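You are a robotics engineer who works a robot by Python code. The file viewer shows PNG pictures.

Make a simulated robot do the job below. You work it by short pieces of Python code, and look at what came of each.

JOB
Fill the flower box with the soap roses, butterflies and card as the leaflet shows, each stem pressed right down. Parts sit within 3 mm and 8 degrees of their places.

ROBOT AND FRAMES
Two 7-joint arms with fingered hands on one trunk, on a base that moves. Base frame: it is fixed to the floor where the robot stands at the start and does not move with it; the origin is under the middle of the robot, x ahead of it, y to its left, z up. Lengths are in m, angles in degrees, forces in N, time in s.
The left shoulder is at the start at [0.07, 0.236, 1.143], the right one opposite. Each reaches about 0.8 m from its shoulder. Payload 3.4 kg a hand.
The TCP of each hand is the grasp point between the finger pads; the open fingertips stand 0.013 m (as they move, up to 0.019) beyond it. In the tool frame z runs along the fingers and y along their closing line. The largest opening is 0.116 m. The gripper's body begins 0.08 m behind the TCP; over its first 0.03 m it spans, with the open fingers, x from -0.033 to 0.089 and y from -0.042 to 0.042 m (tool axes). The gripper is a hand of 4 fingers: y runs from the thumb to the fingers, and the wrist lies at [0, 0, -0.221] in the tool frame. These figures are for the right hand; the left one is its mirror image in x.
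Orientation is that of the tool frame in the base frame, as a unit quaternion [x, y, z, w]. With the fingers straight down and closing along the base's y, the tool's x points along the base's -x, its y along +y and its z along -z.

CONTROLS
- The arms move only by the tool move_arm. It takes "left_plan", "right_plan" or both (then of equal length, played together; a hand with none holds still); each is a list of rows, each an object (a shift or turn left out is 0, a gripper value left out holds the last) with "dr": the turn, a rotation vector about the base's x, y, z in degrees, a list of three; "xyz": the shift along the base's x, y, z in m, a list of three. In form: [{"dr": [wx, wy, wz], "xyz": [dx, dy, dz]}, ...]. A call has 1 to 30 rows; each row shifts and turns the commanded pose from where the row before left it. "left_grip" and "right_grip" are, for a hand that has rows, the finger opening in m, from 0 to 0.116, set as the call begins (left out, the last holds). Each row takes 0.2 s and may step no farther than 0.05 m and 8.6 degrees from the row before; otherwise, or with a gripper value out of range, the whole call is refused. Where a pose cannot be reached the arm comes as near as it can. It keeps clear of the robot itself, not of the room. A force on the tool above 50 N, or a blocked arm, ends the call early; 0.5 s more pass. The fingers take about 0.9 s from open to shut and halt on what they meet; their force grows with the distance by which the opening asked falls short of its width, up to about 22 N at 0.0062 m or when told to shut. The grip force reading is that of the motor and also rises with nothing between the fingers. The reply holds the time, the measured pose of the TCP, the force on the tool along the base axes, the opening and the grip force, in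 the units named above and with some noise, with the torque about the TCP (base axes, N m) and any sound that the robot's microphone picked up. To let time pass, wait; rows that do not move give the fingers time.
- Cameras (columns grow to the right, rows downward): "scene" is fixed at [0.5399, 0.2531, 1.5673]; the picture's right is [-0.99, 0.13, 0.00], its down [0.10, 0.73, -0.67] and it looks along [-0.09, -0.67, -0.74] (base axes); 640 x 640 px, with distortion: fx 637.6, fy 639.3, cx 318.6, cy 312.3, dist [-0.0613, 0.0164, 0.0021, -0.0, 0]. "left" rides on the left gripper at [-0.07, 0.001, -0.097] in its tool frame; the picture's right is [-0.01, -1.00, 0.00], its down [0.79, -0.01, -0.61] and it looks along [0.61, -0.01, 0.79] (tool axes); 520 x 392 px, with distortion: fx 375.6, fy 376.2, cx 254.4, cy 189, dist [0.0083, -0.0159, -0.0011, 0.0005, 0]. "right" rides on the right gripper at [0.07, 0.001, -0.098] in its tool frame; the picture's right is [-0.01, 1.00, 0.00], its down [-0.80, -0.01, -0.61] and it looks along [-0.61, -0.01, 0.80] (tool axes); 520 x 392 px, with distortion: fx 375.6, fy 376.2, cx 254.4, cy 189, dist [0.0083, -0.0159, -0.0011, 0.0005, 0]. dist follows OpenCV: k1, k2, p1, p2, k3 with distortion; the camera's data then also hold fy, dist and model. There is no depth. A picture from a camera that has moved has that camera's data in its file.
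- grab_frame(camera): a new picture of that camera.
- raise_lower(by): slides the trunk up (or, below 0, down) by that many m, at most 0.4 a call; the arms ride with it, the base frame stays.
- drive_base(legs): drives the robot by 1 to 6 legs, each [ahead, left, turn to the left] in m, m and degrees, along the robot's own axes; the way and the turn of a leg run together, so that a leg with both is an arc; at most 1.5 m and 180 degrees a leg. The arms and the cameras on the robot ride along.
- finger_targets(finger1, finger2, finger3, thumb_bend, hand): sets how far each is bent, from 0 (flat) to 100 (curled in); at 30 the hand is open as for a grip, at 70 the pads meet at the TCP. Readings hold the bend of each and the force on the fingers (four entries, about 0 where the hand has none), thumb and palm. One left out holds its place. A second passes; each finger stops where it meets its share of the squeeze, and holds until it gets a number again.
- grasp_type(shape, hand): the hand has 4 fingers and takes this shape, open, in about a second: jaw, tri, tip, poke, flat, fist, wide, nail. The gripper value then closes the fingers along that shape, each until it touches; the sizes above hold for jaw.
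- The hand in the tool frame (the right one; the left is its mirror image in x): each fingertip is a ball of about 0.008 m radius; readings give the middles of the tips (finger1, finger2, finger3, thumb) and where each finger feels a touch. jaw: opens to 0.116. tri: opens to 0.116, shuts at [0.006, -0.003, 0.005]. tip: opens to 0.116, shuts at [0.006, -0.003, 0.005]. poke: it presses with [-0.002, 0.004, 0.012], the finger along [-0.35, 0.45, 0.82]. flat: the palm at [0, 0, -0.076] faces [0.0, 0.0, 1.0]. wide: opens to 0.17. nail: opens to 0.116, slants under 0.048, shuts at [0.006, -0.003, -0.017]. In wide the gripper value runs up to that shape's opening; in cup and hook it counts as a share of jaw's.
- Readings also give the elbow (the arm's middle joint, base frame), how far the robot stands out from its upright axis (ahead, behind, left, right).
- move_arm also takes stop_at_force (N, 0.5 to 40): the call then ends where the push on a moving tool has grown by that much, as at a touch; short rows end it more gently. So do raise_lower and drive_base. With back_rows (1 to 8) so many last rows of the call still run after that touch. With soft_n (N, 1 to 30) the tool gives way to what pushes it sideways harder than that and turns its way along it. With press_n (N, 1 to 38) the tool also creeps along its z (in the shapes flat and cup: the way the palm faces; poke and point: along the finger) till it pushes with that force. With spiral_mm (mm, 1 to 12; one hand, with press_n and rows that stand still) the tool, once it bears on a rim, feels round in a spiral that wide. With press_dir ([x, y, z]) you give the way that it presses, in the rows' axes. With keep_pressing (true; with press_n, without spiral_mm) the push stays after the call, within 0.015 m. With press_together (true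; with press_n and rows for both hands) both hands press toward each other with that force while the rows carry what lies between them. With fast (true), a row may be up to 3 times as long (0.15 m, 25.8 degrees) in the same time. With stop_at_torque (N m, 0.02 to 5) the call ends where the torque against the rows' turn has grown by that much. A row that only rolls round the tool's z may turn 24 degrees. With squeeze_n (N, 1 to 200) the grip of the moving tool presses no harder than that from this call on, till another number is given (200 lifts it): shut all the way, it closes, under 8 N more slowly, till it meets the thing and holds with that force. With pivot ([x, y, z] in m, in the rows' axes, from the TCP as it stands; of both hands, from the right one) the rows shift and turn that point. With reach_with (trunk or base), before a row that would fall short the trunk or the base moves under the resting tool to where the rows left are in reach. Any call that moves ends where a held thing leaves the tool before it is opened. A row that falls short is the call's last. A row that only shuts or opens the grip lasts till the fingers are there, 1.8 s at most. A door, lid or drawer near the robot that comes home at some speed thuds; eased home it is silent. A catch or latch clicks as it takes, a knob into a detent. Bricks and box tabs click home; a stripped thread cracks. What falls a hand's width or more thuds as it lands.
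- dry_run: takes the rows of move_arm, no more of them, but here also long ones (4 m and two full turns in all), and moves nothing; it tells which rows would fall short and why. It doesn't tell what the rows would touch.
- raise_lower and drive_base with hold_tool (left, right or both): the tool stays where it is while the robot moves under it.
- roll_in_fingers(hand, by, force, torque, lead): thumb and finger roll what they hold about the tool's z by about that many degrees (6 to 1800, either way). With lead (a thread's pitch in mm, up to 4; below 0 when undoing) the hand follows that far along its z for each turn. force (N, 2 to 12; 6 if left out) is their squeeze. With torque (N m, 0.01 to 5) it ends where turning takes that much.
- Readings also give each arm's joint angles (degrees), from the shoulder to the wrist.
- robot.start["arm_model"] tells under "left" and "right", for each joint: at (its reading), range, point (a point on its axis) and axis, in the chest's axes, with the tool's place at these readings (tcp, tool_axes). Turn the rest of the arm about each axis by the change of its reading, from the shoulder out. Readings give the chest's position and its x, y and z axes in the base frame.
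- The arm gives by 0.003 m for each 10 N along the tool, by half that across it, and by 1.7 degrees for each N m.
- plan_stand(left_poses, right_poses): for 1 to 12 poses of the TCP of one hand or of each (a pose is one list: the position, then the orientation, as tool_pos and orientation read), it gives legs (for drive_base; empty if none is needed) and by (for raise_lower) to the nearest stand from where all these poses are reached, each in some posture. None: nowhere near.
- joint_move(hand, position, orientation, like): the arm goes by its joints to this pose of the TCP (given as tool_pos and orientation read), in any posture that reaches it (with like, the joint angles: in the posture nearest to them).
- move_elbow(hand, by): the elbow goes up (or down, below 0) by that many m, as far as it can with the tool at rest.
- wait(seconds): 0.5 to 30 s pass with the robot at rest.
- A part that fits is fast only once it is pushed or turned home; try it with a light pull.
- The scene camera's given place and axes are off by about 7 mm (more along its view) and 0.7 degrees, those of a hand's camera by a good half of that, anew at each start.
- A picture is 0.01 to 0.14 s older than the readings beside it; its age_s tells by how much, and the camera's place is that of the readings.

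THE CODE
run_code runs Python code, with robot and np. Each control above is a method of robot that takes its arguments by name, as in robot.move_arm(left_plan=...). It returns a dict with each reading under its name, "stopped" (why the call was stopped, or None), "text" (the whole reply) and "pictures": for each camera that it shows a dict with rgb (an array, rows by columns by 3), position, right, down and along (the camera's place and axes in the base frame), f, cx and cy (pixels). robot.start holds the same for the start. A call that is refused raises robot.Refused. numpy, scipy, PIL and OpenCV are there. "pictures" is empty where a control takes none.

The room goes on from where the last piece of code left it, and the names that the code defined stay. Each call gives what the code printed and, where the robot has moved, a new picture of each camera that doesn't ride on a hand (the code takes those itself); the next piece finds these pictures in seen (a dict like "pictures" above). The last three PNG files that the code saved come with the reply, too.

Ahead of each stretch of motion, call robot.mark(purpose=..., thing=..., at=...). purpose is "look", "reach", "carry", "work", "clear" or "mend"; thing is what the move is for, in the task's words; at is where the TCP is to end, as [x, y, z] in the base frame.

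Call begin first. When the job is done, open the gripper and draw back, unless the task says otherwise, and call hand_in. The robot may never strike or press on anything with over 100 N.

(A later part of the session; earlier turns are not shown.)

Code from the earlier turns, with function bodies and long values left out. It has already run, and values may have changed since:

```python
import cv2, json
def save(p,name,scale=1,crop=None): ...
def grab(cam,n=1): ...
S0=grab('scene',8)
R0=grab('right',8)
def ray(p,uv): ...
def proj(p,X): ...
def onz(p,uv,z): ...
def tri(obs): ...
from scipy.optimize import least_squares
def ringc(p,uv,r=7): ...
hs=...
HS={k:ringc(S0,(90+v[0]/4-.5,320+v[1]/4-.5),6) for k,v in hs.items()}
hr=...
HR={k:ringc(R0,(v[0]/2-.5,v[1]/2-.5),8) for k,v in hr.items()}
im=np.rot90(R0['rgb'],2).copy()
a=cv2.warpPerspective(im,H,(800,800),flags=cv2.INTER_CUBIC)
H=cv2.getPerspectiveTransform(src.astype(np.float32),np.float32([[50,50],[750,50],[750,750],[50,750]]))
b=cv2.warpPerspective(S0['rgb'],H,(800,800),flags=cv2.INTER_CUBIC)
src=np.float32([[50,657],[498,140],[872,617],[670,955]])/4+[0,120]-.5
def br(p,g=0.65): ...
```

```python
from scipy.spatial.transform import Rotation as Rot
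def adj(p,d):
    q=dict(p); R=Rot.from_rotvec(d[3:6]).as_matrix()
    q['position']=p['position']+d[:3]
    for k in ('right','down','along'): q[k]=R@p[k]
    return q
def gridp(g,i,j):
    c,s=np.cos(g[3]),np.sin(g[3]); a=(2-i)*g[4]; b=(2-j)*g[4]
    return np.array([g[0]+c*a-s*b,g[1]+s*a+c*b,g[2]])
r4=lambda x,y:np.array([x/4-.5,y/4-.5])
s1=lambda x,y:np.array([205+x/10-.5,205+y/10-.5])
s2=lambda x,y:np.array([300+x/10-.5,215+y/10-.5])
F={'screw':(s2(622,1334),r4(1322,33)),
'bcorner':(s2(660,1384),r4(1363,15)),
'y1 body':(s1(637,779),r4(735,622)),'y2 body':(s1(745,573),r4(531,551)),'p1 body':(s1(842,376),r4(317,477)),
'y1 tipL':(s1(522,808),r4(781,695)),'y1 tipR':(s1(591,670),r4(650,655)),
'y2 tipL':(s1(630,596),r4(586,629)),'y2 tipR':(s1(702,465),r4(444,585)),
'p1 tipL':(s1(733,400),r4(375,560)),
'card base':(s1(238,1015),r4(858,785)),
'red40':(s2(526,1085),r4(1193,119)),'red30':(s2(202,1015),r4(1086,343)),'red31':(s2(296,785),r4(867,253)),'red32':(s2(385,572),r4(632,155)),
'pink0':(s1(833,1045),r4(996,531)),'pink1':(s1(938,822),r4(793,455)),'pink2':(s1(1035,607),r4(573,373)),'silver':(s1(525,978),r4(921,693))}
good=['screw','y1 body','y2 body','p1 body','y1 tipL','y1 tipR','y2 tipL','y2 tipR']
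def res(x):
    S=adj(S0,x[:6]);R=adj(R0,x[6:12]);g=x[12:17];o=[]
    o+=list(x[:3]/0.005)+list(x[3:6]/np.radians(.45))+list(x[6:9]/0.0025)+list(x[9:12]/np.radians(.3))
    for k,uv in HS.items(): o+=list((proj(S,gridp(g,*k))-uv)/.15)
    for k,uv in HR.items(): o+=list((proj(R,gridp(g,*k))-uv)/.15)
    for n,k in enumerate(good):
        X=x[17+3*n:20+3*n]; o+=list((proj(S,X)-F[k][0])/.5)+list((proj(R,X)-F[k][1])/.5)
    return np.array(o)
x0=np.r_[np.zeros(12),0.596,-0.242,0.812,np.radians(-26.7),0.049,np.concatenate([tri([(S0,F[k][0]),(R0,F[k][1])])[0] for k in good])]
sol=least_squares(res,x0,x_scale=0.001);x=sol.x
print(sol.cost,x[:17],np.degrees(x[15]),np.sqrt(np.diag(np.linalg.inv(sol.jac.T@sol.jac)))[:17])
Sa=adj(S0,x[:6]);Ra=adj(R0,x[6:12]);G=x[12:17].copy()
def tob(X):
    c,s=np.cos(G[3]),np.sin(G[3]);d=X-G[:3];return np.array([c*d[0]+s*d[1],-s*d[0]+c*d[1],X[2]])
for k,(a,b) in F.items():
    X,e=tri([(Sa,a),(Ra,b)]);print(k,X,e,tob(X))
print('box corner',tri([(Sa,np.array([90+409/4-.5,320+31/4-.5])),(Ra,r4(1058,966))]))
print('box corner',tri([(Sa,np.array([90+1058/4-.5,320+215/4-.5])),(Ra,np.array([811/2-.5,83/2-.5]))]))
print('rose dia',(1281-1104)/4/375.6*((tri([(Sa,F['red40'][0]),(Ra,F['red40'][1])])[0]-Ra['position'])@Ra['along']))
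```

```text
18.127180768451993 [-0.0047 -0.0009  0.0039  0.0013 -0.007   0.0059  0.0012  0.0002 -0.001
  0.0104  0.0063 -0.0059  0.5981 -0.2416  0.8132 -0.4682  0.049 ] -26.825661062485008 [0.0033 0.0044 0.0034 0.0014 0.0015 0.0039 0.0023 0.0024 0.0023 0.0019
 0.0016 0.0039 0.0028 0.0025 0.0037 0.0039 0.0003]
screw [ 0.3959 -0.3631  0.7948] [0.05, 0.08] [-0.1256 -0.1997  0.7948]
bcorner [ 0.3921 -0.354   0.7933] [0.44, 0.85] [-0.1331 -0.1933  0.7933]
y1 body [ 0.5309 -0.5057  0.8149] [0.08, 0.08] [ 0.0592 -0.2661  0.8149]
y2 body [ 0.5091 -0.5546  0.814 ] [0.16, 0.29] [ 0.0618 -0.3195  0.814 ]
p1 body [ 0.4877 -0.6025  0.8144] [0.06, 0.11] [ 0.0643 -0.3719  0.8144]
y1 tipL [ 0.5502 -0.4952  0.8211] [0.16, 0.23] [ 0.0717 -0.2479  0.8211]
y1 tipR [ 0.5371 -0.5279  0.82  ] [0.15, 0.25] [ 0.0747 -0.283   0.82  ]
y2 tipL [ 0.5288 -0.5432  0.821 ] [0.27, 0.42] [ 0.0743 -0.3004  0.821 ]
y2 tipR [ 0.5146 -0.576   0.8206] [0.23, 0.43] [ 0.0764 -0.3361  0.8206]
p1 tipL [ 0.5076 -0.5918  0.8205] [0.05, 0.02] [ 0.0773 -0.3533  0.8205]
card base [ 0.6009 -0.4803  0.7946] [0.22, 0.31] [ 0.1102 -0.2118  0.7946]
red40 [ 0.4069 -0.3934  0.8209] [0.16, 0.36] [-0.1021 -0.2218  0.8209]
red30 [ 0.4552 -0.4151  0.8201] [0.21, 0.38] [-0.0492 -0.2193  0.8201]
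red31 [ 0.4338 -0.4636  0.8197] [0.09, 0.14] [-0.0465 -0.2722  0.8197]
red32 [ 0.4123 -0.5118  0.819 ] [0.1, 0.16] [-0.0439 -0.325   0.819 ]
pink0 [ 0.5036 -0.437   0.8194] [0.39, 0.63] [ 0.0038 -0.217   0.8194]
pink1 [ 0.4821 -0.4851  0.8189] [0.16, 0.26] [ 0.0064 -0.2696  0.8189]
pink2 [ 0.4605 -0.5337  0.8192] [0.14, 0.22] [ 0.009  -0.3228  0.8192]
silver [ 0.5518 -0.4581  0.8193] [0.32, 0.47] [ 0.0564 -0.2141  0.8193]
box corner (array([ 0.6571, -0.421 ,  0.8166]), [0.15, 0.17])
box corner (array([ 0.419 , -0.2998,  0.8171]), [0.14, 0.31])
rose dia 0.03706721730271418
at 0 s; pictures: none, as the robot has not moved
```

```python
L0=grab('left',4)
zt=None
Xb=onz(Sa,s2(660,1384),0.794); 
for z in np.arange(0.75,0.78,0.005): print(z,proj(Sa,[Xb[0],Xb[1],z]),s2(650,1506))
for uv in [(420,233),(303,640),(173,187)]: X=onz(Sa,uv,0.765);print('table',X,tob(X))
for uv in [(680,150),(660,100),(620,65),(560,52),(440,52),(370,75),(332,150),(660,330)]: print('base',onz(L0,np.array(uv)/2,0.2),onz(L0,np.array(uv)/2,0.3))
for uv in [(640,515),(900,172)]: X=onz(L0,np.array(uv)/2,0.0);print('wall',X,tob(X))
for uv in [(870,90),(740,10),(940,0)]: X=onz(L0,np.array(uv)/2,0.0);print('mat',X,tob(X))
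def quat(yaw): return (Rot.from_euler('z',yaw,degrees=True)*Rot.from_quat([0,1,0,0])).as_quat()
poses=[list(gridp(G,i,j)+[0,0,dz])+list(quat(-26.8)) for i,j,dz in [(0,0,.02),(0,4,.02),(4,0,.02),(4,4,.02),(0,0,.09)]]+[[0.466,-0.651,0.81]+list(quat(-24)),[0.32,-0.587,0.81]+list(quat(-24)),[0.407,-0.393,0.81]+list(quat(-24)),[0.6,-0.48,0.81]+list(quat(-24))]
print(robot.plan_stand(right_poses=[[float(v) for v in p] for p in poses])['text'])
save(br(S0),'s.png',2)
save(br(L0),'l.png',2)
```

```text
0.75 [364.1642 370.0926] [364.5 365.1]
0.755 [364.3094 368.1997] [364.5 365.1]
0.76 [364.4556 366.2929] [364.5 365.1]
0.765 [364.6029 364.372 ] [364.5 365.1]
0.77 [364.7511 362.437 ] [364.5 365.1]
0.775 [364.9005 360.4876] [364.5 365.1]
0.78 [365.0509 358.5236] [364.5 365.1]
table [ 0.2314 -0.6515  0.765 ] [-0.1422 -0.5313  0.765 ]
table [0.5326 0.0387 0.765 ] [-0.1849  0.2206  0.765 ]
table [ 0.7092 -0.8634  0.765 ] [ 0.3798 -0.5048  0.765 ]
base [ 0.131  -0.2331  0.2   ] [ 0.1682 -0.2094  0.3   ]
base [ 0.1931 -0.1993  0.2   ] [ 0.2237 -0.1792  0.3   ]
base [ 0.2335 -0.1462  0.2   ] [ 0.2598 -0.1318  0.3   ]
base [ 0.2475 -0.0739  0.2   ] [ 0.2723 -0.0672  0.3   ]
base [0.2462 0.0679 0.2   ] [0.2712 0.0595 0.3   ]
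base [0.2193 0.1533 0.2   ] [0.2472 0.1358 0.3   ]
base [0.1269 0.2113 0.2   ] [0.1646 0.1876 0.3   ]
base [-0.144  -0.2439  0.2   ] [-0.0775 -0.2192  0.3   ]
wall [-0.7681 -0.3139  0.    ] [-1.1866 -0.6811  0.    ]
wall [ 0.024  -0.6324  0.    ] [-0.336  -0.6079  0.    ]
mat [ 0.1489 -0.5472  0.    ] [-0.263  -0.4755  0.    ]
mat [ 0.2549 -0.3342  0.    ] [-0.2645 -0.2376  0.    ]
mat [ 0.2704 -0.6079  0.    ] [-0.1272 -0.4748  0.    ]
legs: [[0.225, -0.075, 0.0]]
by: 0.1
at 0 s; pictures: scene, s.png, l.png
```

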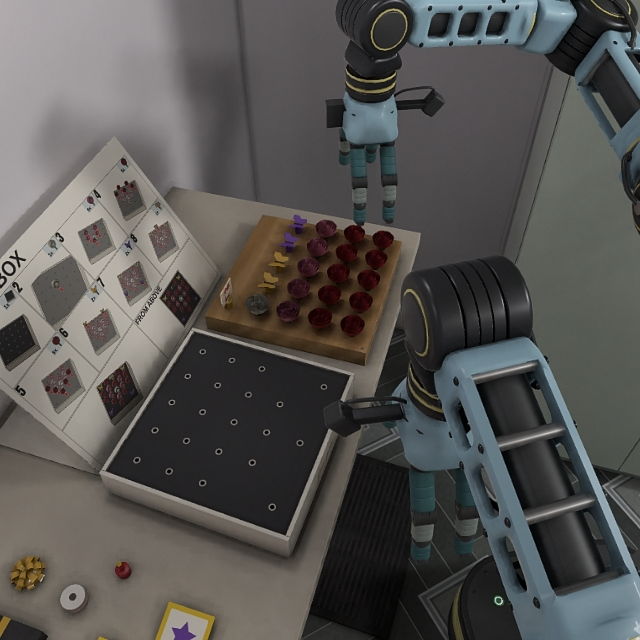

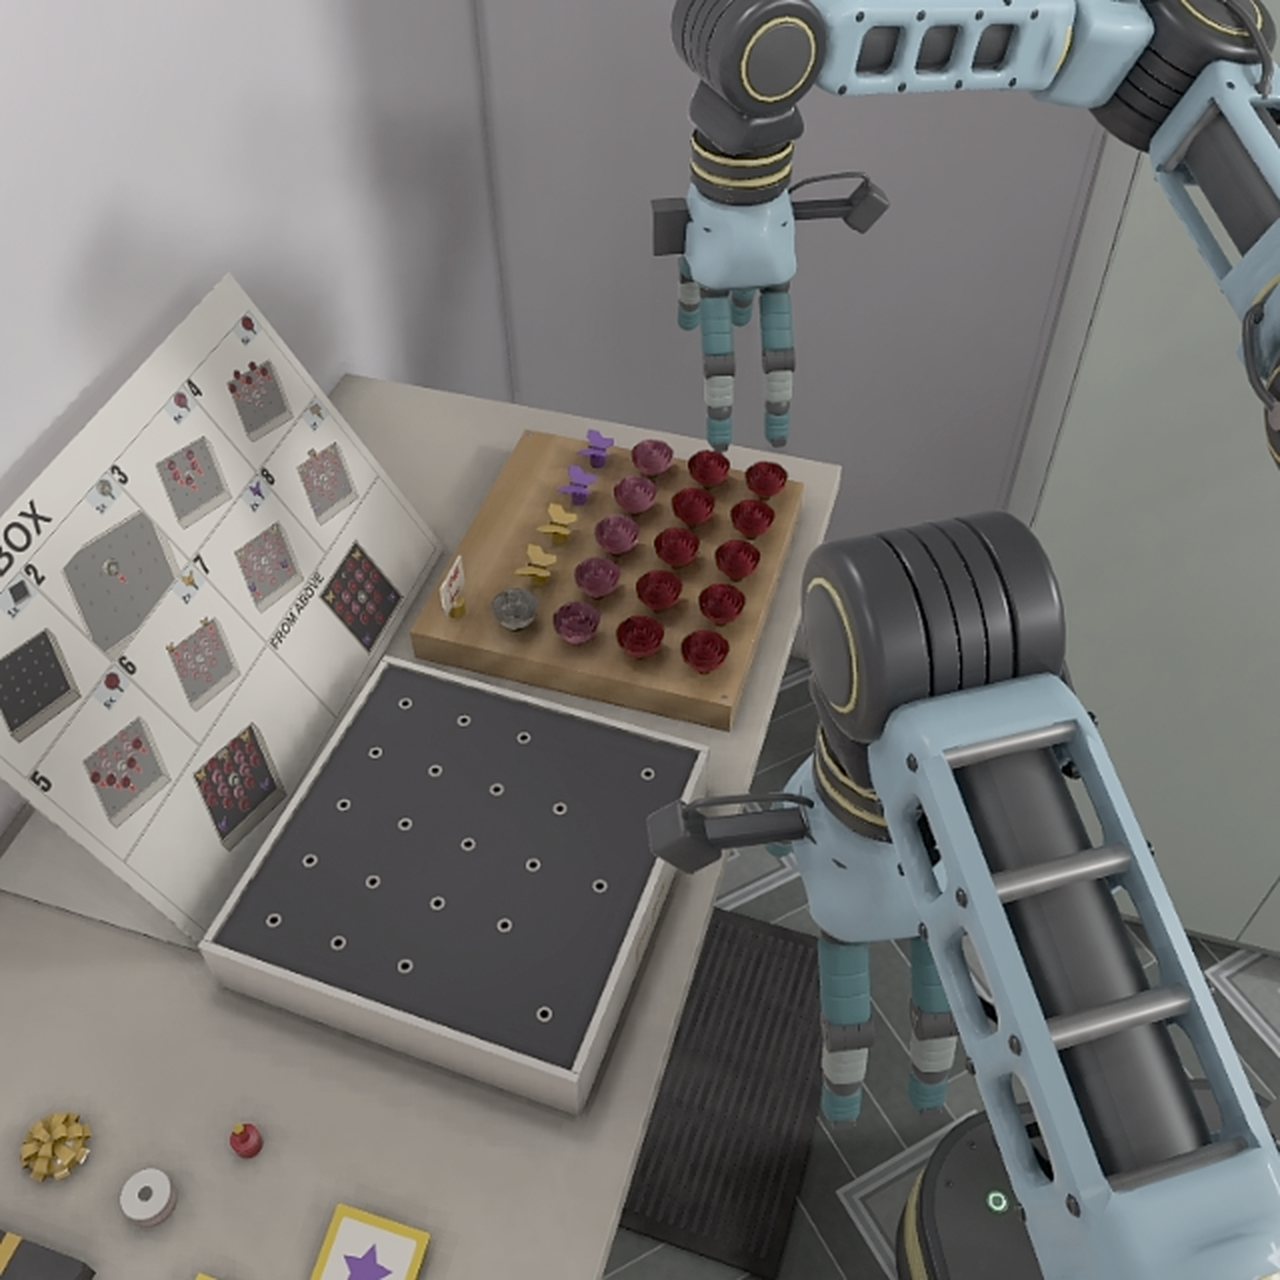

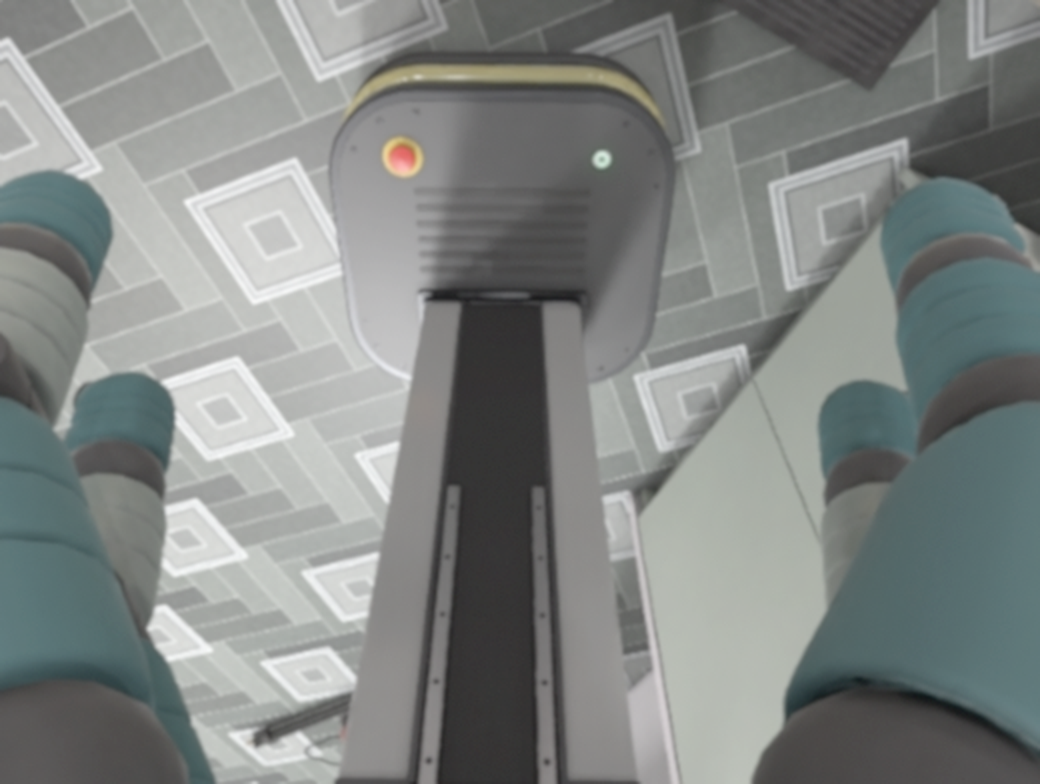

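```python
AM=robot.start['arm_model']['right']
def fk(q,M=AM):
    R=np.eye(3);t=np.zeros(3);pts=[]
    for k in range(7):
        a=np.array(M['axis'][k]);a/=np.linalg.norm(a);p=np.array(M['point'][k]);pts.append(R@p+t)
        Rk=Rot.from_rotvec(a*np.radians(q[k]-M['at'][k])).as_matrix()
        t=R@(p-Rk@p)+t;R=R@Rk
    return R@np.array(M['tcp'])+t,R@np.array(M['tool_axes']).T,pts
lo,hi=np.array(AM['range']).T
def ik(P,Rm,q0):
    def f(q):
        p,R,_=fk(q);return np.r_[(p-P)*1000,Rot.from_matrix(R@Rm.T).as_rotvec()*300,(q-q0)*0.01]
    s=least_squares(f,np.clip(q0,lo+4,hi-4),bounds=(lo+3,hi-3));return s.x,np.linalg.norm(s.fun[:6])
for st in [(0.15,0,0),(0.16,-0.02,0),(0.225,-0.075,0.1)]:
    print(st)
    for p in poses:
        q,e=ik(np.array(p[:3])-[st[0],st[1],1.143+st[2]],Rot.from_quat(p[3:]).as_matrix(),np.array(AM['at']))
        print(np.round(p[:3],3),np.round(q),round(e,1),fk(q)[2][3]+[st[0],st[1],1.143+st[2]])
for p in poses:
    print(np.round(p[:3],3),robot.plan_stand(right_poses=[[float(v) for v in p]])['text'].replace('\n',' '))
```

```text
(0.15, 0, 0)
[ 0.73  -0.198  0.833] [-63. 144.  39.  90. 115. -52. -26.] 71.4 [ 0.4338 -0.3802  1.2299]
[ 0.641 -0.373  0.833] [-59. 131.  26.  88. 117. -54. -44.] 0.0 [ 0.3927 -0.4314  1.2211]
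[ 0.555 -0.11   0.833] [-63. 144.  46. 119.  98. -53.   9.] 33.3 [ 0.4341 -0.3782  1.2327]
[ 0.466 -0.285  0.833] [-39. 108.  15. 136.  81. -63.  -7.] 0.0 [ 0.2945 -0.4929  1.1967]
[ 0.73  -0.198  0.903] [-63. 144.  48.  85. 115. -64. -27.] 47.5 [ 0.4341 -0.3776  1.2336]
[ 0.466 -0.651  0.81 ] [-31.  73.  29.  73.  77. -83. -91.] 0.0 [ 0.2046 -0.5002  1.0747]
[ 0.32  -0.587  0.81 ] [-56.  39.  62. 109.  64. -94. -93.] 0.0 [ 0.0611 -0.4263  1.0238]
[ 0.407 -0.393  0.81 ] [  3. 120. -45. 136.  84. -41. -31.] 0.0 [ 0.2306 -0.4813  1.2638]
[ 0.6  -0.48  0.81] [ 24.  63. -21.  84.  65. -92. -62.] 0.0 [ 0.2952 -0.4736  1.0327]
(0.16, -0.02, 0)
[ 0.73  -0.198  0.833] [-63. 144.  41.  93. 113. -52. -22.] 73.3 [ 0.4439 -0.3998  1.2305]
[ 0.641 -0.373  0.833] [-57. 132.  26.  93. 115. -53. -39.] 0.0 [ 0.4014 -0.4505  1.2261]
[ 0.555 -0.11   0.833] [-63. 144.  48. 122.  97. -53.  12.] 43.9 [ 0.4441 -0.3978  1.2333]
[ 0.466 -0.285  0.833] [  1.  68. -17. 139.  64. -96. -12.] 0.0 [ 0.2563 -0.505   1.0342]
[ 0.73  -0.198  0.903] [-63. 144.  50.  88. 114. -64. -23.] 49.5 [ 0.4441 -0.3972  1.2342]
[ 0.466 -0.651  0.81 ] [-36.  68.  37.  81.  72. -86. -88.] 0.0 [ 0.1951 -0.514   1.059 ]
[ 0.32  -0.587  0.81 ] [-58.  35.  63. 114.  64. -94. -91.] 0.0 [ 0.0569 -0.4333  1.023 ]
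[ 0.407 -0.393  0.81 ] [  4. 119. -46. 140.  79. -42. -25.] 0.0 [ 0.2396 -0.5025  1.2615]
[ 0.6  -0.48  0.81] [ 20.  65. -20.  90.  66. -92. -58.] 0.0 [ 0.2956 -0.4972  1.0341]
(0.225, -0.075, 0.1)
[ 0.73  -0.198  0.833] [-63. 144.  33. 109. 101. -37.  -5.] 117.0 [ 0.5083 -0.4573  1.3275]
[ 0.641 -0.373  0.833] [-63. 144.  13. 106. 107. -29. -19.] 7.9 [ 0.5054 -0.4646  1.3218]
[ 0.555 -0.11   0.833] [-63. 144.  37. 133.  80. -39.  28.] 123.6 [ 0.5087 -0.4561  1.3289]
[ 0.466 -0.285  0.833] [-14.  53. -31. 139.  33. -92. -10.] 0.0 [ 0.2736 -0.5207  1.0687]
[ 0.73  -0.198  0.903] [-63. 144.  41. 106. 104. -47.  -7.] 78.5 [ 0.5089 -0.4547  1.3305]
[ 0.466 -0.651  0.81 ] [-51.  57.  35.  93.  68. -71. -82.] 0.0 [ 0.2009 -0.5474  1.1407]
[ 0.32  -0.587  0.81 ] [-23. 117. -70. 117. 111.   5. -78.] 0.0 [ 0.341  -0.5642  1.3346]
[ 0.407 -0.393  0.81 ] [-24.  98. -40. 139.  37. -47.   4.] 0.0 [ 0.3208 -0.5826  1.254 ]
[ 0.6  -0.48  0.81] [ -2.  64. -19. 101.  60. -77. -47.] 0.0 [ 0.3158 -0.5515  1.1155]
[ 0.73  -0.198  0.833] legs: [[0.225, 0.0, 0.0]] by: 0.0
[ 0.641 -0.373  0.833] legs: [[0.15, 0.0, 0.0]] by: 0.0
[ 0.555 -0.11   0.833] legs: [[0.075, 0.0, 0.0]] by: 0.0
[ 0.466 -0.285  0.833] legs: [] by: 0.0
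[ 0.73  -0.198  0.903] legs: [[0.225, 0.0, 0.0]] by: 0.0
[ 0.466 -0.651  0.81 ] legs: [[0.15, -0.075, 0.0]] by: 0.0
[ 0.32  -0.587  0.81 ] legs: [] by: 0.0
[ 0.407 -0.393  0.81 ] legs: [] by: 0.0
[ 0.6  -0.48  0.81] legs: [[0.15, 0.0, 0.0]] by: 0.0
at 0 s; pictures: scene
```

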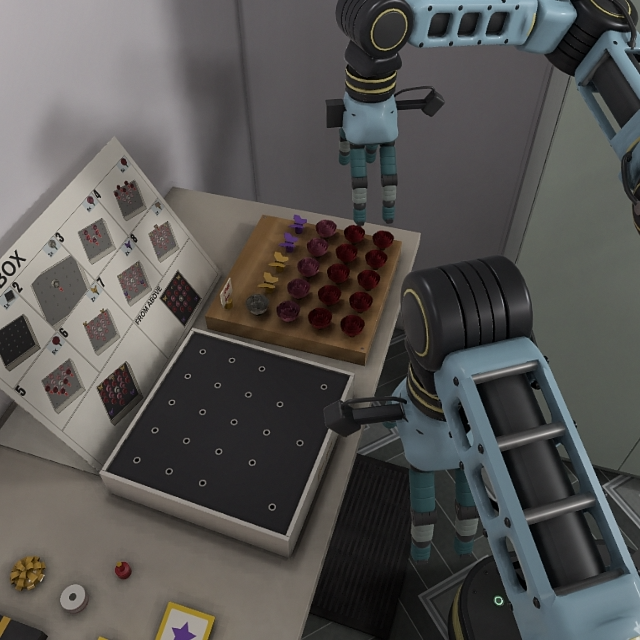

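```python
for st in [(0.15,0,0),(0.19,0,0)]:
    print(st)
    for p in poses:
        for q0 in ([70,20,-60,80,70,-95,-30],[30,50,-30,80,70,-90,-50]):
            q,e=ik(np.array(p[:3])-[st[0],st[1],1.143+st[2]],Rot.from_quat(p[3:]).as_matrix(),np.array(q0,float))
            print(np.round(p[:3],3),np.round(q),round(e,1),fk(q)[2][3]+[st[0],st[1],1.143+st[2]])
P0=np.array(robot.start['right_tool_pos'])
for p in poses[:3]+poses[5:8]:
    d=np.array(p[:3])-[0.18,0,0]-P0
    r=robot.dry_run(right_plan=[{'xyz':[float(v) for v in d],'dr':[0,0,-26]}]);print(np.round(p[:3],3),r['text'])
```

```text
(0.15, 0, 0)
[ 0.73  -0.198  0.833] [ 66.  27. -64.  63.  65. -93. -32.] 0.0 [ 0.4568 -0.3339  1.0521]
[ 0.73  -0.198  0.833] [  58.   21.  -47.   63.   50. -100.  -36.] 0.0 [ 0.4501 -0.3148  1.0213]
[ 0.641 -0.373  0.833] [ 55.  62. -59.  88.  74. -89. -41.] 0.0 [ 0.3504 -0.4632  1.0693]
[ 0.641 -0.373  0.833] [ 38.  53. -33.  88.  61. -99. -45.] 0.0 [ 0.3466 -0.4428  1.0193]
[ 0.555 -0.11   0.833] [  53.   37.  -66.  112.   63. -100.    4.] 0.0 [ 0.4132 -0.3766  1.0131]
[ 0.555 -0.11   0.833] [  38.   28.  -49.  112.   50. -112.   -4.] 0.0 [ 0.3871 -0.3454  0.9579]
[ 0.466 -0.285  0.833] [ 53.  85. -73. 136.  74. -79. -11.] 0.0 [ 0.2646 -0.5041  1.1194]
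[ 0.466 -0.285  0.833] [ 15.  81. -33. 136.  71. -84. -12.] 0.0 [ 0.2556 -0.5019  1.093 ]
[ 0.73  -0.198  0.903] [  72.   28.  -62.   67.   67. -101.  -30.] 0.0 [ 0.4632 -0.3388  1.0785]
[ 0.73  -0.198  0.903] [  64.   22.  -45.   67.   53. -108.  -35.] 0.0 [ 0.4607 -0.3188  1.0474]
[ 0.466 -0.651  0.81 ] [ 58.  95. -83.  73. 101. -67. -90.] 0.0 [ 0.2214 -0.5093  1.1454]
[ 0.466 -0.651  0.81 ] [-14.  62.  30.  73.  60. -94. -95.] 0.0 [ 0.2124 -0.4821  1.0243]
[ 0.32  -0.587  0.81 ] [  70.  126. -103.  109.   93.  -59.  -86.] 0.0 [ 0.0839 -0.4711  1.1854]
[ 0.32  -0.587  0.81 ] [ 47. 125. -92. 109. 104. -47. -88.] 0.0 [ 0.1207 -0.4757  1.2334]
[ 0.407 -0.393  0.81 ] [ 57. 110. -88. 136.  76. -62. -36.] 0.0 [ 0.1637 -0.5016  1.1796]
[ 0.407 -0.393  0.81 ] [ 29. 112. -65. 136.  79. -53. -34.] 0.0 [ 0.1897 -0.4977  1.2179]
[ 0.6  -0.48  0.81] [ 52.  75. -63.  84.  82. -79. -58.] 0.0 [ 0.3019 -0.4913  1.094 ]
[ 0.6  -0.48  0.81] [ 27.  66. -27.  84.  69. -89. -61.] 0.0 [ 0.2955 -0.479   1.0454]
(0.19, 0, 0)
[ 0.73  -0.198  0.833] [ 62.  34. -63.  79.  66. -95. -25.] 0.0 [ 0.4759 -0.3665  1.0417]
[ 0.73  -0.198  0.833] [  51.   27.  -45.   79.   51. -103.  -30.] 0.0 [ 0.4665 -0.3424  1.0015]
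[ 0.641 -0.373  0.833] [ 53.  70. -62.  99.  78. -85. -37.] 0.0 [ 0.3587 -0.4833  1.0857]
[ 0.641 -0.373  0.833] [ 29.  60. -29.  99.  65. -97. -41.] 0.0 [ 0.3519 -0.4649  1.0274]
[ 0.555 -0.11   0.833] [  51.   40.  -67.  121.   63. -101.    9.] 0.0 [ 0.4407 -0.3889  1.0091]
[ 0.555 -0.11   0.833] [  36.   32.  -51.  121.   52. -112.    2.] 0.0 [ 0.4141 -0.3622  0.9573]
[ 0.466 -0.285  0.833] [ 50.  90. -72. 141.  73. -77. -10.] 12.8 [ 0.2853 -0.5076  1.1317]
[ 0.466 -0.285  0.833] [ 10.  89. -33. 141.  73. -77. -10.] 12.8 [ 0.2844 -0.5076  1.1297]
[ 0.73  -0.198  0.903] [  68.   35.  -60.   82.   69. -103.  -23.] 0.0 [ 0.4842 -0.3693  1.0667]
[ 0.73  -0.198  0.903] [  58.   28.  -43.   82.   55. -112.  -28.] 0.0 [ 0.4807 -0.3446  1.0272]
[ 0.466 -0.651  0.81 ] [ 64. 103. -92.  80. 101. -64. -91.] 0.0 [ 0.2284 -0.5075  1.1574]
[ 0.466 -0.651  0.81 ] [-22.  54.  43.  80.  54. -99. -99.] 0.0 [ 0.224  -0.4679  1.0023]
[ 0.32  -0.587  0.81 ] [  71.  133. -106.  111.   92.  -58.  -91.] 0.0 [ 0.0965 -0.4527  1.1892]
[ 0.32  -0.587  0.81 ] [ 51. 130. -99. 111. 104. -46. -93.] 0.0 [ 0.1343 -0.4615  1.2379]
[ 0.407 -0.393  0.81 ] [ 55. 117. -92. 141.  73. -58. -38.] 2.4 [ 0.1741 -0.4903  1.2   ]
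[ 0.407 -0.393  0.81 ] [ 29. 119. -72. 141.  77. -47. -34.] 2.4 [ 0.2115 -0.4861  1.2442]
[ 0.6  -0.48  0.81] [ 53.  84. -70.  94.  85. -74. -56.] 0.0 [ 0.3086 -0.5033  1.118 ]
[ 0.6  -0.48  0.81] [ 16.  79. -27.  94.  78. -81. -57.] 0.0 [ 0.3009 -0.4998  1.0867]
[ 0.73  -0.198  0.833] right hand would fall short: row 1 (row 1: joint 1, 2 at its end (1 is at the shoulder); short by 0.046 m and 3.0 degrees; another posture of the arm reaches the last pose; with reach_with the robot looks for a place from which the rows are in reach)
right fingertips at the last pose, as now bent (base frame): [[0.561, -0.129, 0.829], [0.596, -0.146, 0.829], [0.538, -0.264, 0.829], [0.504, -0.248, 0.829]]
[ 0.641 -0.373  0.833] every row is in reach
right fingertips at the last pose, as now bent (base frame): [[0.473, -0.304, 0.829], [0.507, -0.321, 0.829], [0.449, -0.439, 0.829], [0.415, -0.423, 0.829]]
[ 0.555 -0.11   0.833] right hand would fall short: row 1 (row 1: the arm would meet the other arm; short by 0.019 m and 1.0 degrees; the last pose is in reach with the trunk moved by -0.1 m; with reach_with the robot looks for a place from which the rows are in reach)
right fingertips at the last pose, as now bent (base frame): [[0.386, -0.041, 0.829], [0.421, -0.057, 0.829], [0.363, -0.176, 0.829], [0.329, -0.159, 0.829]]
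[ 0.466 -0.651  0.81 ] every row is in reach
right fingertips at the last pose, as now bent (base frame): [[0.297, -0.582, 0.806], [0.332, -0.598, 0.806], [0.274, -0.717, 0.806], [0.24, -0.7, 0.806]]
[ 0.32  -0.587  0.81 ] every row is in reach
right fingertips at the last pose, as now bent (base frame): [[0.151, -0.518, 0.806], [0.186, -0.534, 0.806], [0.128, -0.653, 0.806], [0.094, -0.636, 0.806]]
[ 0.407 -0.393  0.81 ] every row is in reach
right fingertips at the last pose, as now bent (base frame): [[0.238, -0.324, 0.806], [0.273, -0.34, 0.806], [0.215, -0.459, 0.806], [0.181, -0.442, 0.806]]
at 0 s; pictures: scene
```

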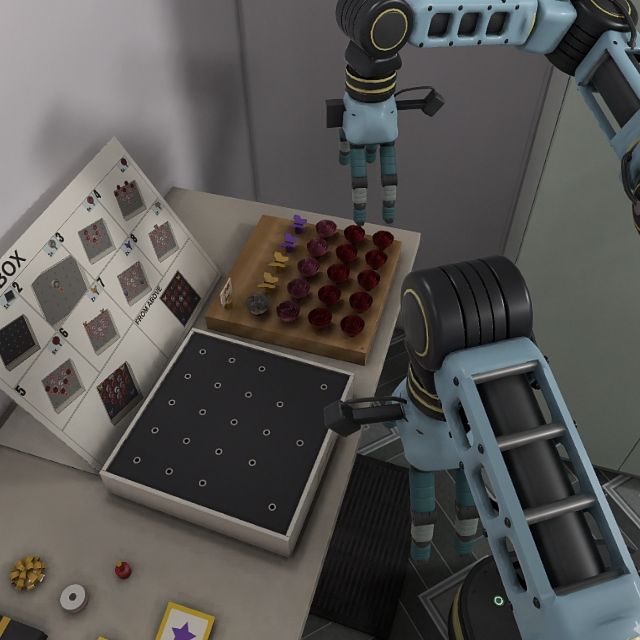

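```python
def sstep(n):
    # smooth progress 0..1 in n rows (trapezoid-like speed)
    k=np.arange(n)+.5; a=max(1,min(3,n/3)); v=np.minimum(1,np.minimum(k/a,(n-k)/a)); return np.cumsum(v)/v.sum()
def line_rows(d,dr=(0,0,0),vmax=0.045,wmax=8):
    d=np.array(d,float);dr=np.array(dr,float);n=1
    while True:
        s=np.diff(np.r_[0,sstep(n)])
        if s.max()*np.linalg.norm(d)<=vmax and s.max()*np.linalg.norm(dr)<=wmax: break
        n+=1
    return [{'xyz':[float(v) for v in d*f],'dr':[float(v) for v in dr*f]} for f in s]
rows=line_rows([-0.10,0.30,0.0],[0,0,30])
t=robot.dry_run(left_plan=rows)['text'];print(t)
if 'every row' in t:
    robot.mark(purpose='clear',thing='idle left hand, away from the flower box',at=[0.312,0.289,1.04])
    r=robot.move_arm(left_plan=rows);print(r['stopped'],r['left_tool_pos'],r['left_elbow'])
    robot.mark(purpose='reach',thing='silver soap rose (drive up to the table)',at=[0.542,-0.414,1.055])
    r=robot.drive_base(legs=[[0.15,0.02,0]]);print(r['text'])
    R1=grab('right',8);save(br(R1),'r.png',2)
```

```text
every row is in reach
left fingertips at the last pose, as now bent (base frame): [[0.294, 0.356, 1.036], [0.261, 0.337, 1.036], [0.327, 0.222, 1.036], [0.36, 0.241, 1.036]]
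None [0.31, 0.2874, 1.0409] [0.1198, 0.508, 1.1615]
time_s: 5.8
left_tool_pos: [0.4592, 0.3068, 1.0401]
left_orientation: [-0.256, 0.967, 0.0, 0.001]
left_ft_force: [0.1, 0.4, 0.3]
left_ft_torque: [-0.03, -0.02, -0.01]
left_finger_gap: 0.1157
left_grip_force: 0.0
left_shape: jaw
left_bend: [30.0, 30.0, 30.0, 30.0]
left_finger forces: [0.1, 0.1, 0.0, 0.0, 0.0, 0.0]
left_fingertips: [[-0.0194, 0.0656, 0.0056], [0.0185, 0.0658, 0.0053], [0.0186, -0.0667, 0.0053], [-0.0188, -0.0662, 0.0048]]
left_joint angles: [98.3, 84.7, -71.3, 135.8, -69.4, 107.6, -5.6]
left_elbow: [0.2689, 0.5249, 1.1602]
right_tool_pos: [0.5408, -0.4152, 1.056]
right_orientation: [0.001, 1.0, 0.0, -0.001]
right_ft_force: [-0.4, 0.6, -0.1]
right_ft_torque: [-0.01, 0.0, -0.01]
right_finger_gap: 0.116
right_grip_force: 0.1
right_shape: jaw
right_bend: [30.0, 30.0, 30.0, 30.0]
right_finger forces: [0.0, 0.0, 0.0, 0.0, 0.0, 0.0]
right_fingertips: [[0.0183, 0.0659, 0.0049], [-0.0195, 0.0656, 0.0063], [-0.019, -0.0662, 0.0048], [0.0186, -0.0664, 0.0044]]
right_joint angles: [-0.3, 105.5, 13.9, 104.4, 108.7, -98.7, -72.3]
right_elbow: [0.2454, -0.4807, 1.2211]
trunk travel left (down, up): [-0.65, 0.29]
robot x, y, heading: [0.1509, 0.0199, 0.0]
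stands out: [0.437, 0.263, 0.571, 0.565]
chest position: [0.1495, 0.0194, 1.1427]
chest axes: [[1.0, -0.0019, -0.001], [0.0019, 1.0, 0.0004], [0.001, -0.0004, 1.0]]
at 6 s; pictures: scene, r.png
```

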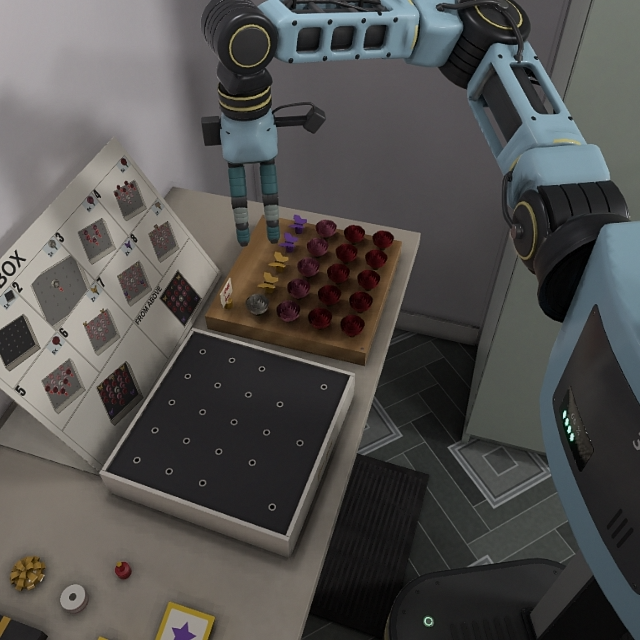

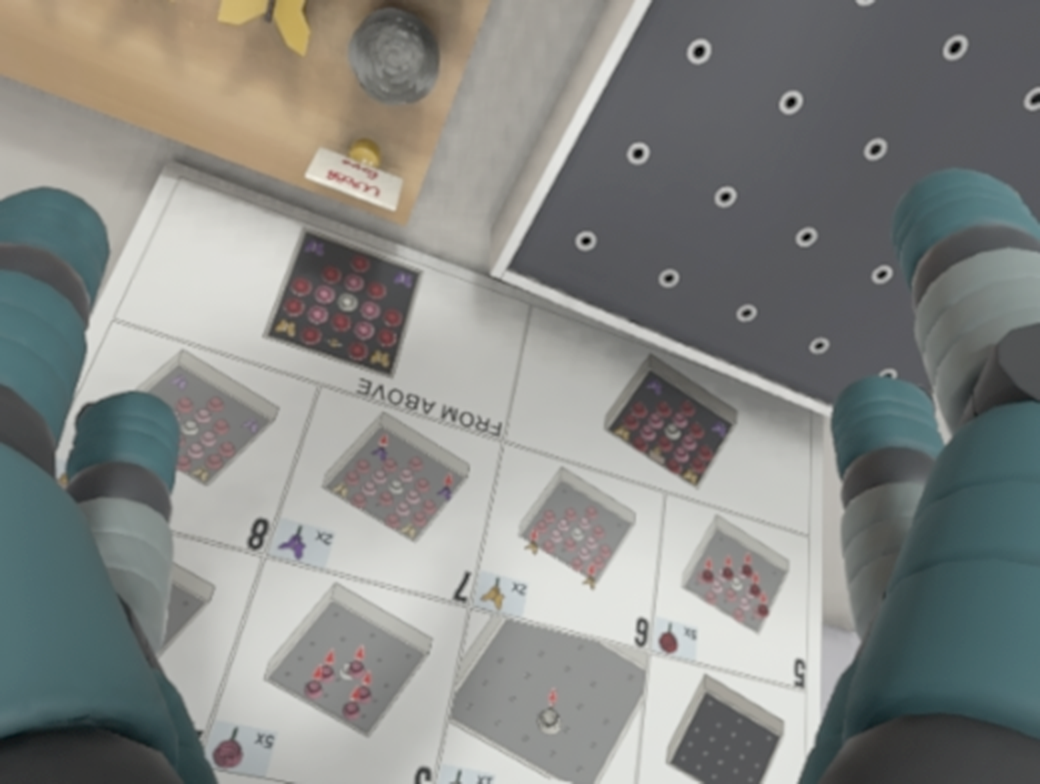

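```python
st=r
P0=np.array(st['right_tool_pos'])
def rel(pts,P0,yaw0):
    rows=[];p=P0;y=yaw0
    for q,yy in pts:
        rows.append({'xyz':[float(v) for v in np.array(q)-p],'dr':[0,0,float(yy-y)]});p=np.array(q);y=yy
    return rows
sil=np.array([0.5518,-0.4581,0.815])
for tg in [(2,2),(0,0),(4,0),(4,4),(1,0)]:
    h=gridp(G,*tg)
    print(tg,robot.dry_run(right_plan=rel([(sil+[0,0,.08],-24),(sil,-24),(sil+[0,0,.06],-24),(h+[0,0,.07],-26.8),(h+[0,0,.02],-26.8)],P0,0))['text'].split('\n')[0])
C=np.array(st['chest position']);qs=np.array(st['right_joint angles'])
for q0 in ([70,60,-70,100,80,-90,-50],[50,70,-55,100,80,-85,-50],[30,70,-30,100,80,-85,-50]):
    q,e=ik(sil+[0,0,.085]-C,Rot.from_quat(quat(-24)).as_matrix(),np.array(q0,float));print(np.round(q),e,fk(q)[2][3]+C)
    print(np.array([fk(qs+(q-qs)*s)[0]+C for s in np.linspace(0,1,6)]))
save(np.rot90(br(R1,.9),2).copy(),'r.png',4,(100,0,450,290))
```

```text
(2, 2) every row is in reach
(0, 0) every row is in reach
(4, 0) every row is in reach
(4, 4) every row is in reach
(1, 0) every row is in reach
[ 68.  89. -72. 100.  89. -86. -55.] 0.0009831066545509185 [ 0.249  -0.488   1.1404]
[[ 0.538  -0.4109  1.058 ]
 [ 0.5336 -0.4407  1.029 ]
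 [ 0.532  -0.4582  0.9954]
 [ 0.5347 -0.4646  0.9604]
 [ 0.5417 -0.463   0.9277]
 [ 0.5518 -0.4581  0.9   ]]
[ 51.  89. -54. 100.  89. -87. -55.] 0.0007390879578002178 [ 0.2489 -0.488   1.1391]
[[ 0.538  -0.4109  1.058 ]
 [ 0.5363 -0.4371  1.0293]
 [ 0.536  -0.454   0.997 ]
 [ 0.5383 -0.462   0.9632]
 [ 0.5437 -0.4626  0.9302]
 [ 0.5518 -0.4581  0.9   ]]
[ 28.  89. -31. 100.  88. -87. -55.] 0.0011664936077350261 [ 0.2487 -0.488   1.136 ]
[[ 0.538  -0.4109  1.058 ]
 [ 0.5396 -0.4322  1.0294]
 [ 0.5413 -0.4476  0.9983]
 [ 0.5436 -0.4568  0.9656]
 [ 0.547  -0.4601  0.9325]
 [ 0.5518 -0.4581  0.9   ]]
at 6 s; pictures: scene, r.png
```

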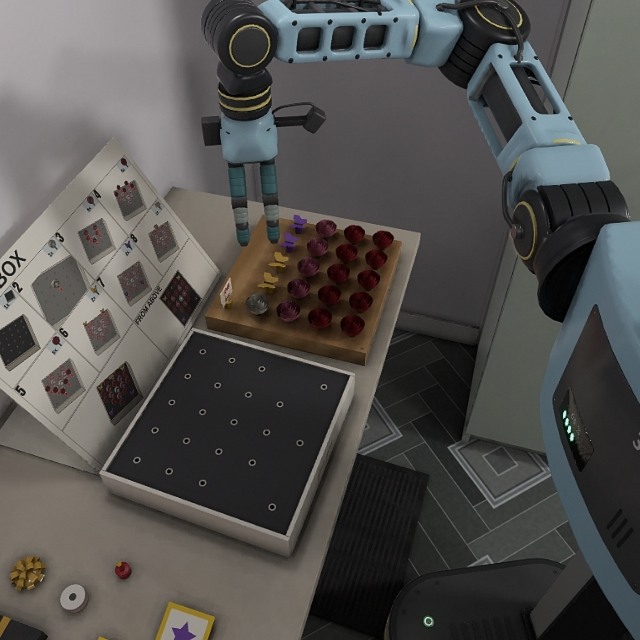

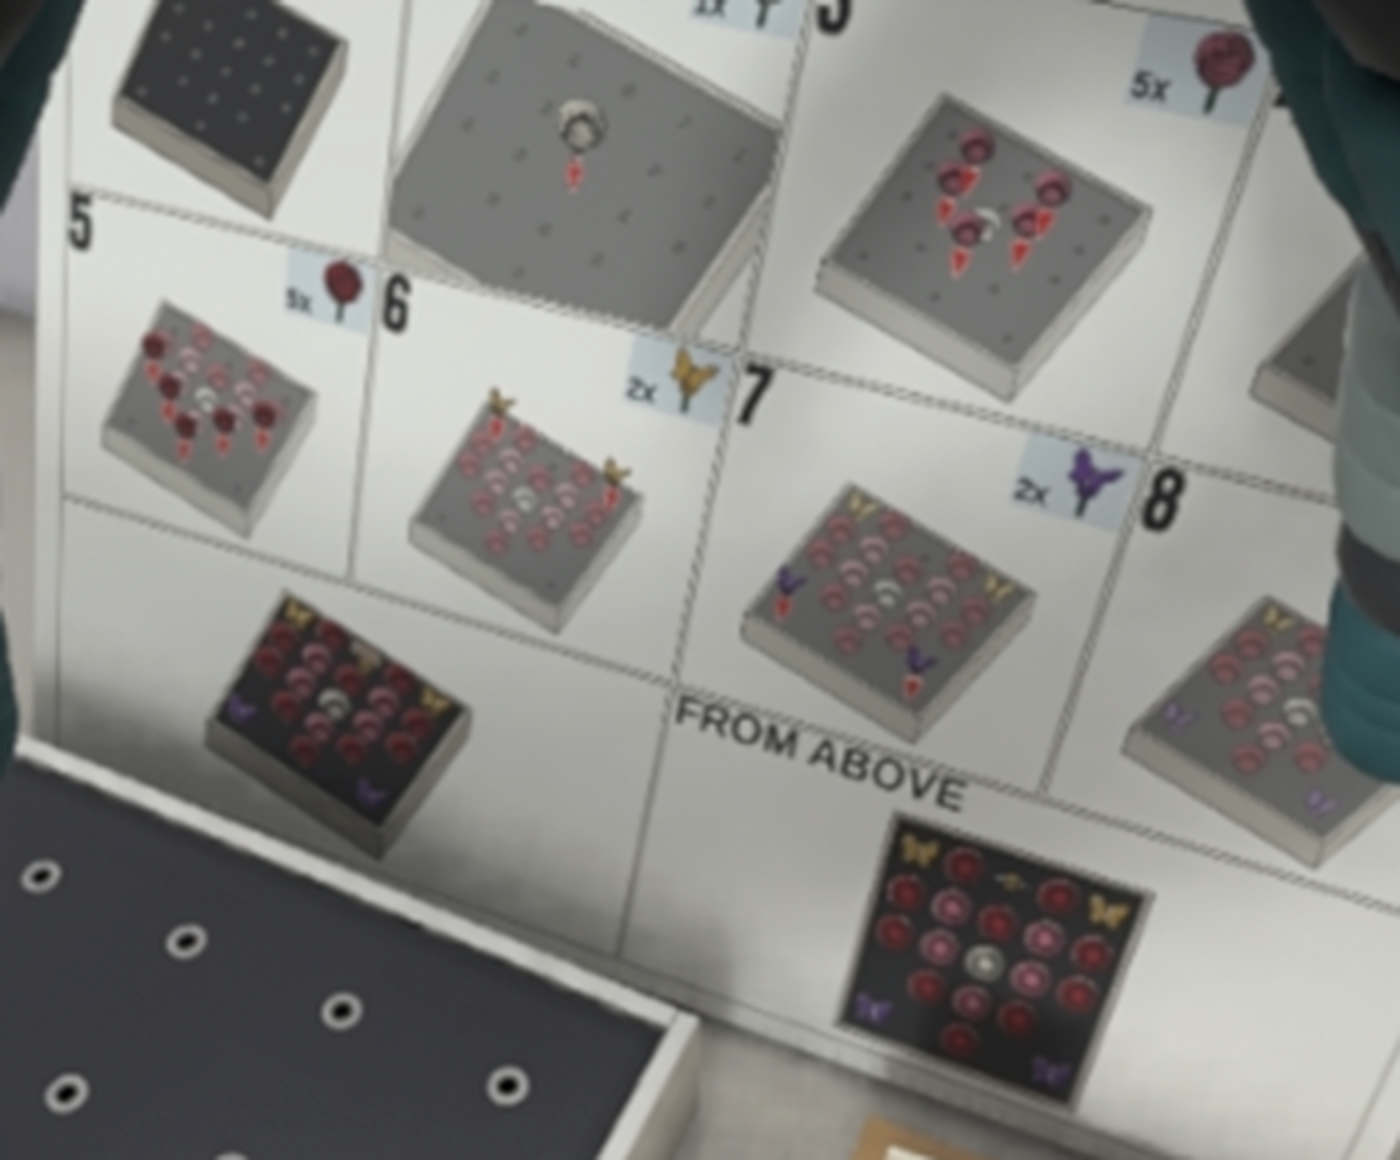

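```python
def f3(v): return [float(x) for x in v]
def show(r):
    R=Rot.from_quat(r['right_orientation'])*Rot.from_quat([0,1,0,0]).inv()
    print('t',r['time_s'],'stop',r['stopped'],'pos',r['right_tool_pos'],'rot',np.round(R.as_euler('xyz',degrees=True),1),'F',r['right_ft_force'],'T',r['right_ft_torque'],'gap',r['right_finger_gap'],r['right_grip_force'],'ff',r['right_finger forces'])
cmd=P0.copy();cyaw=0.0
tgt=np.array([0.5518,-0.4581,0.885])
robot.mark(purpose='reach',thing='silver soap rose',at=[0.552,-0.458,0.815])
r=robot.move_arm(right_plan=line_rows(tgt-cmd,[0,0,-24]),right_grip=0.036);cmd=tgt;cyaw=-24.
show(r);print(r['right_fingertips'],r['right_joint angles'],r['right_bend'])
R2=grab('right',8);S2=grab('scene',4);save(br(R2,.8),'r.png',2.5);save(br(S2),'s.png',5,(180,160,340,350))
```

```text
t 8.3 stop None pos [0.5514, -0.4598, 0.8845] rot [  0.2   0.  -23.8] F [0.2, -0.1, 0.1] T [0.01, 0.0, 0.02] gap 0.0345 0.1 ff [0.0, 0.0, 0.1, 0.1, 0.0, 0.1]
[[0.0191, 0.0259, 0.0055], [-0.0182, 0.0259, 0.0046], [-0.0189, -0.0239, 0.0049], [0.0185, -0.0256, 0.0042]] [-12.1, 95.9, 1.6, 101.0, 94.0, -78.4, -54.9] [58.0, 58.0, 58.0, 58.0]
at 8 s; pictures: scene, r.png, s.png
```

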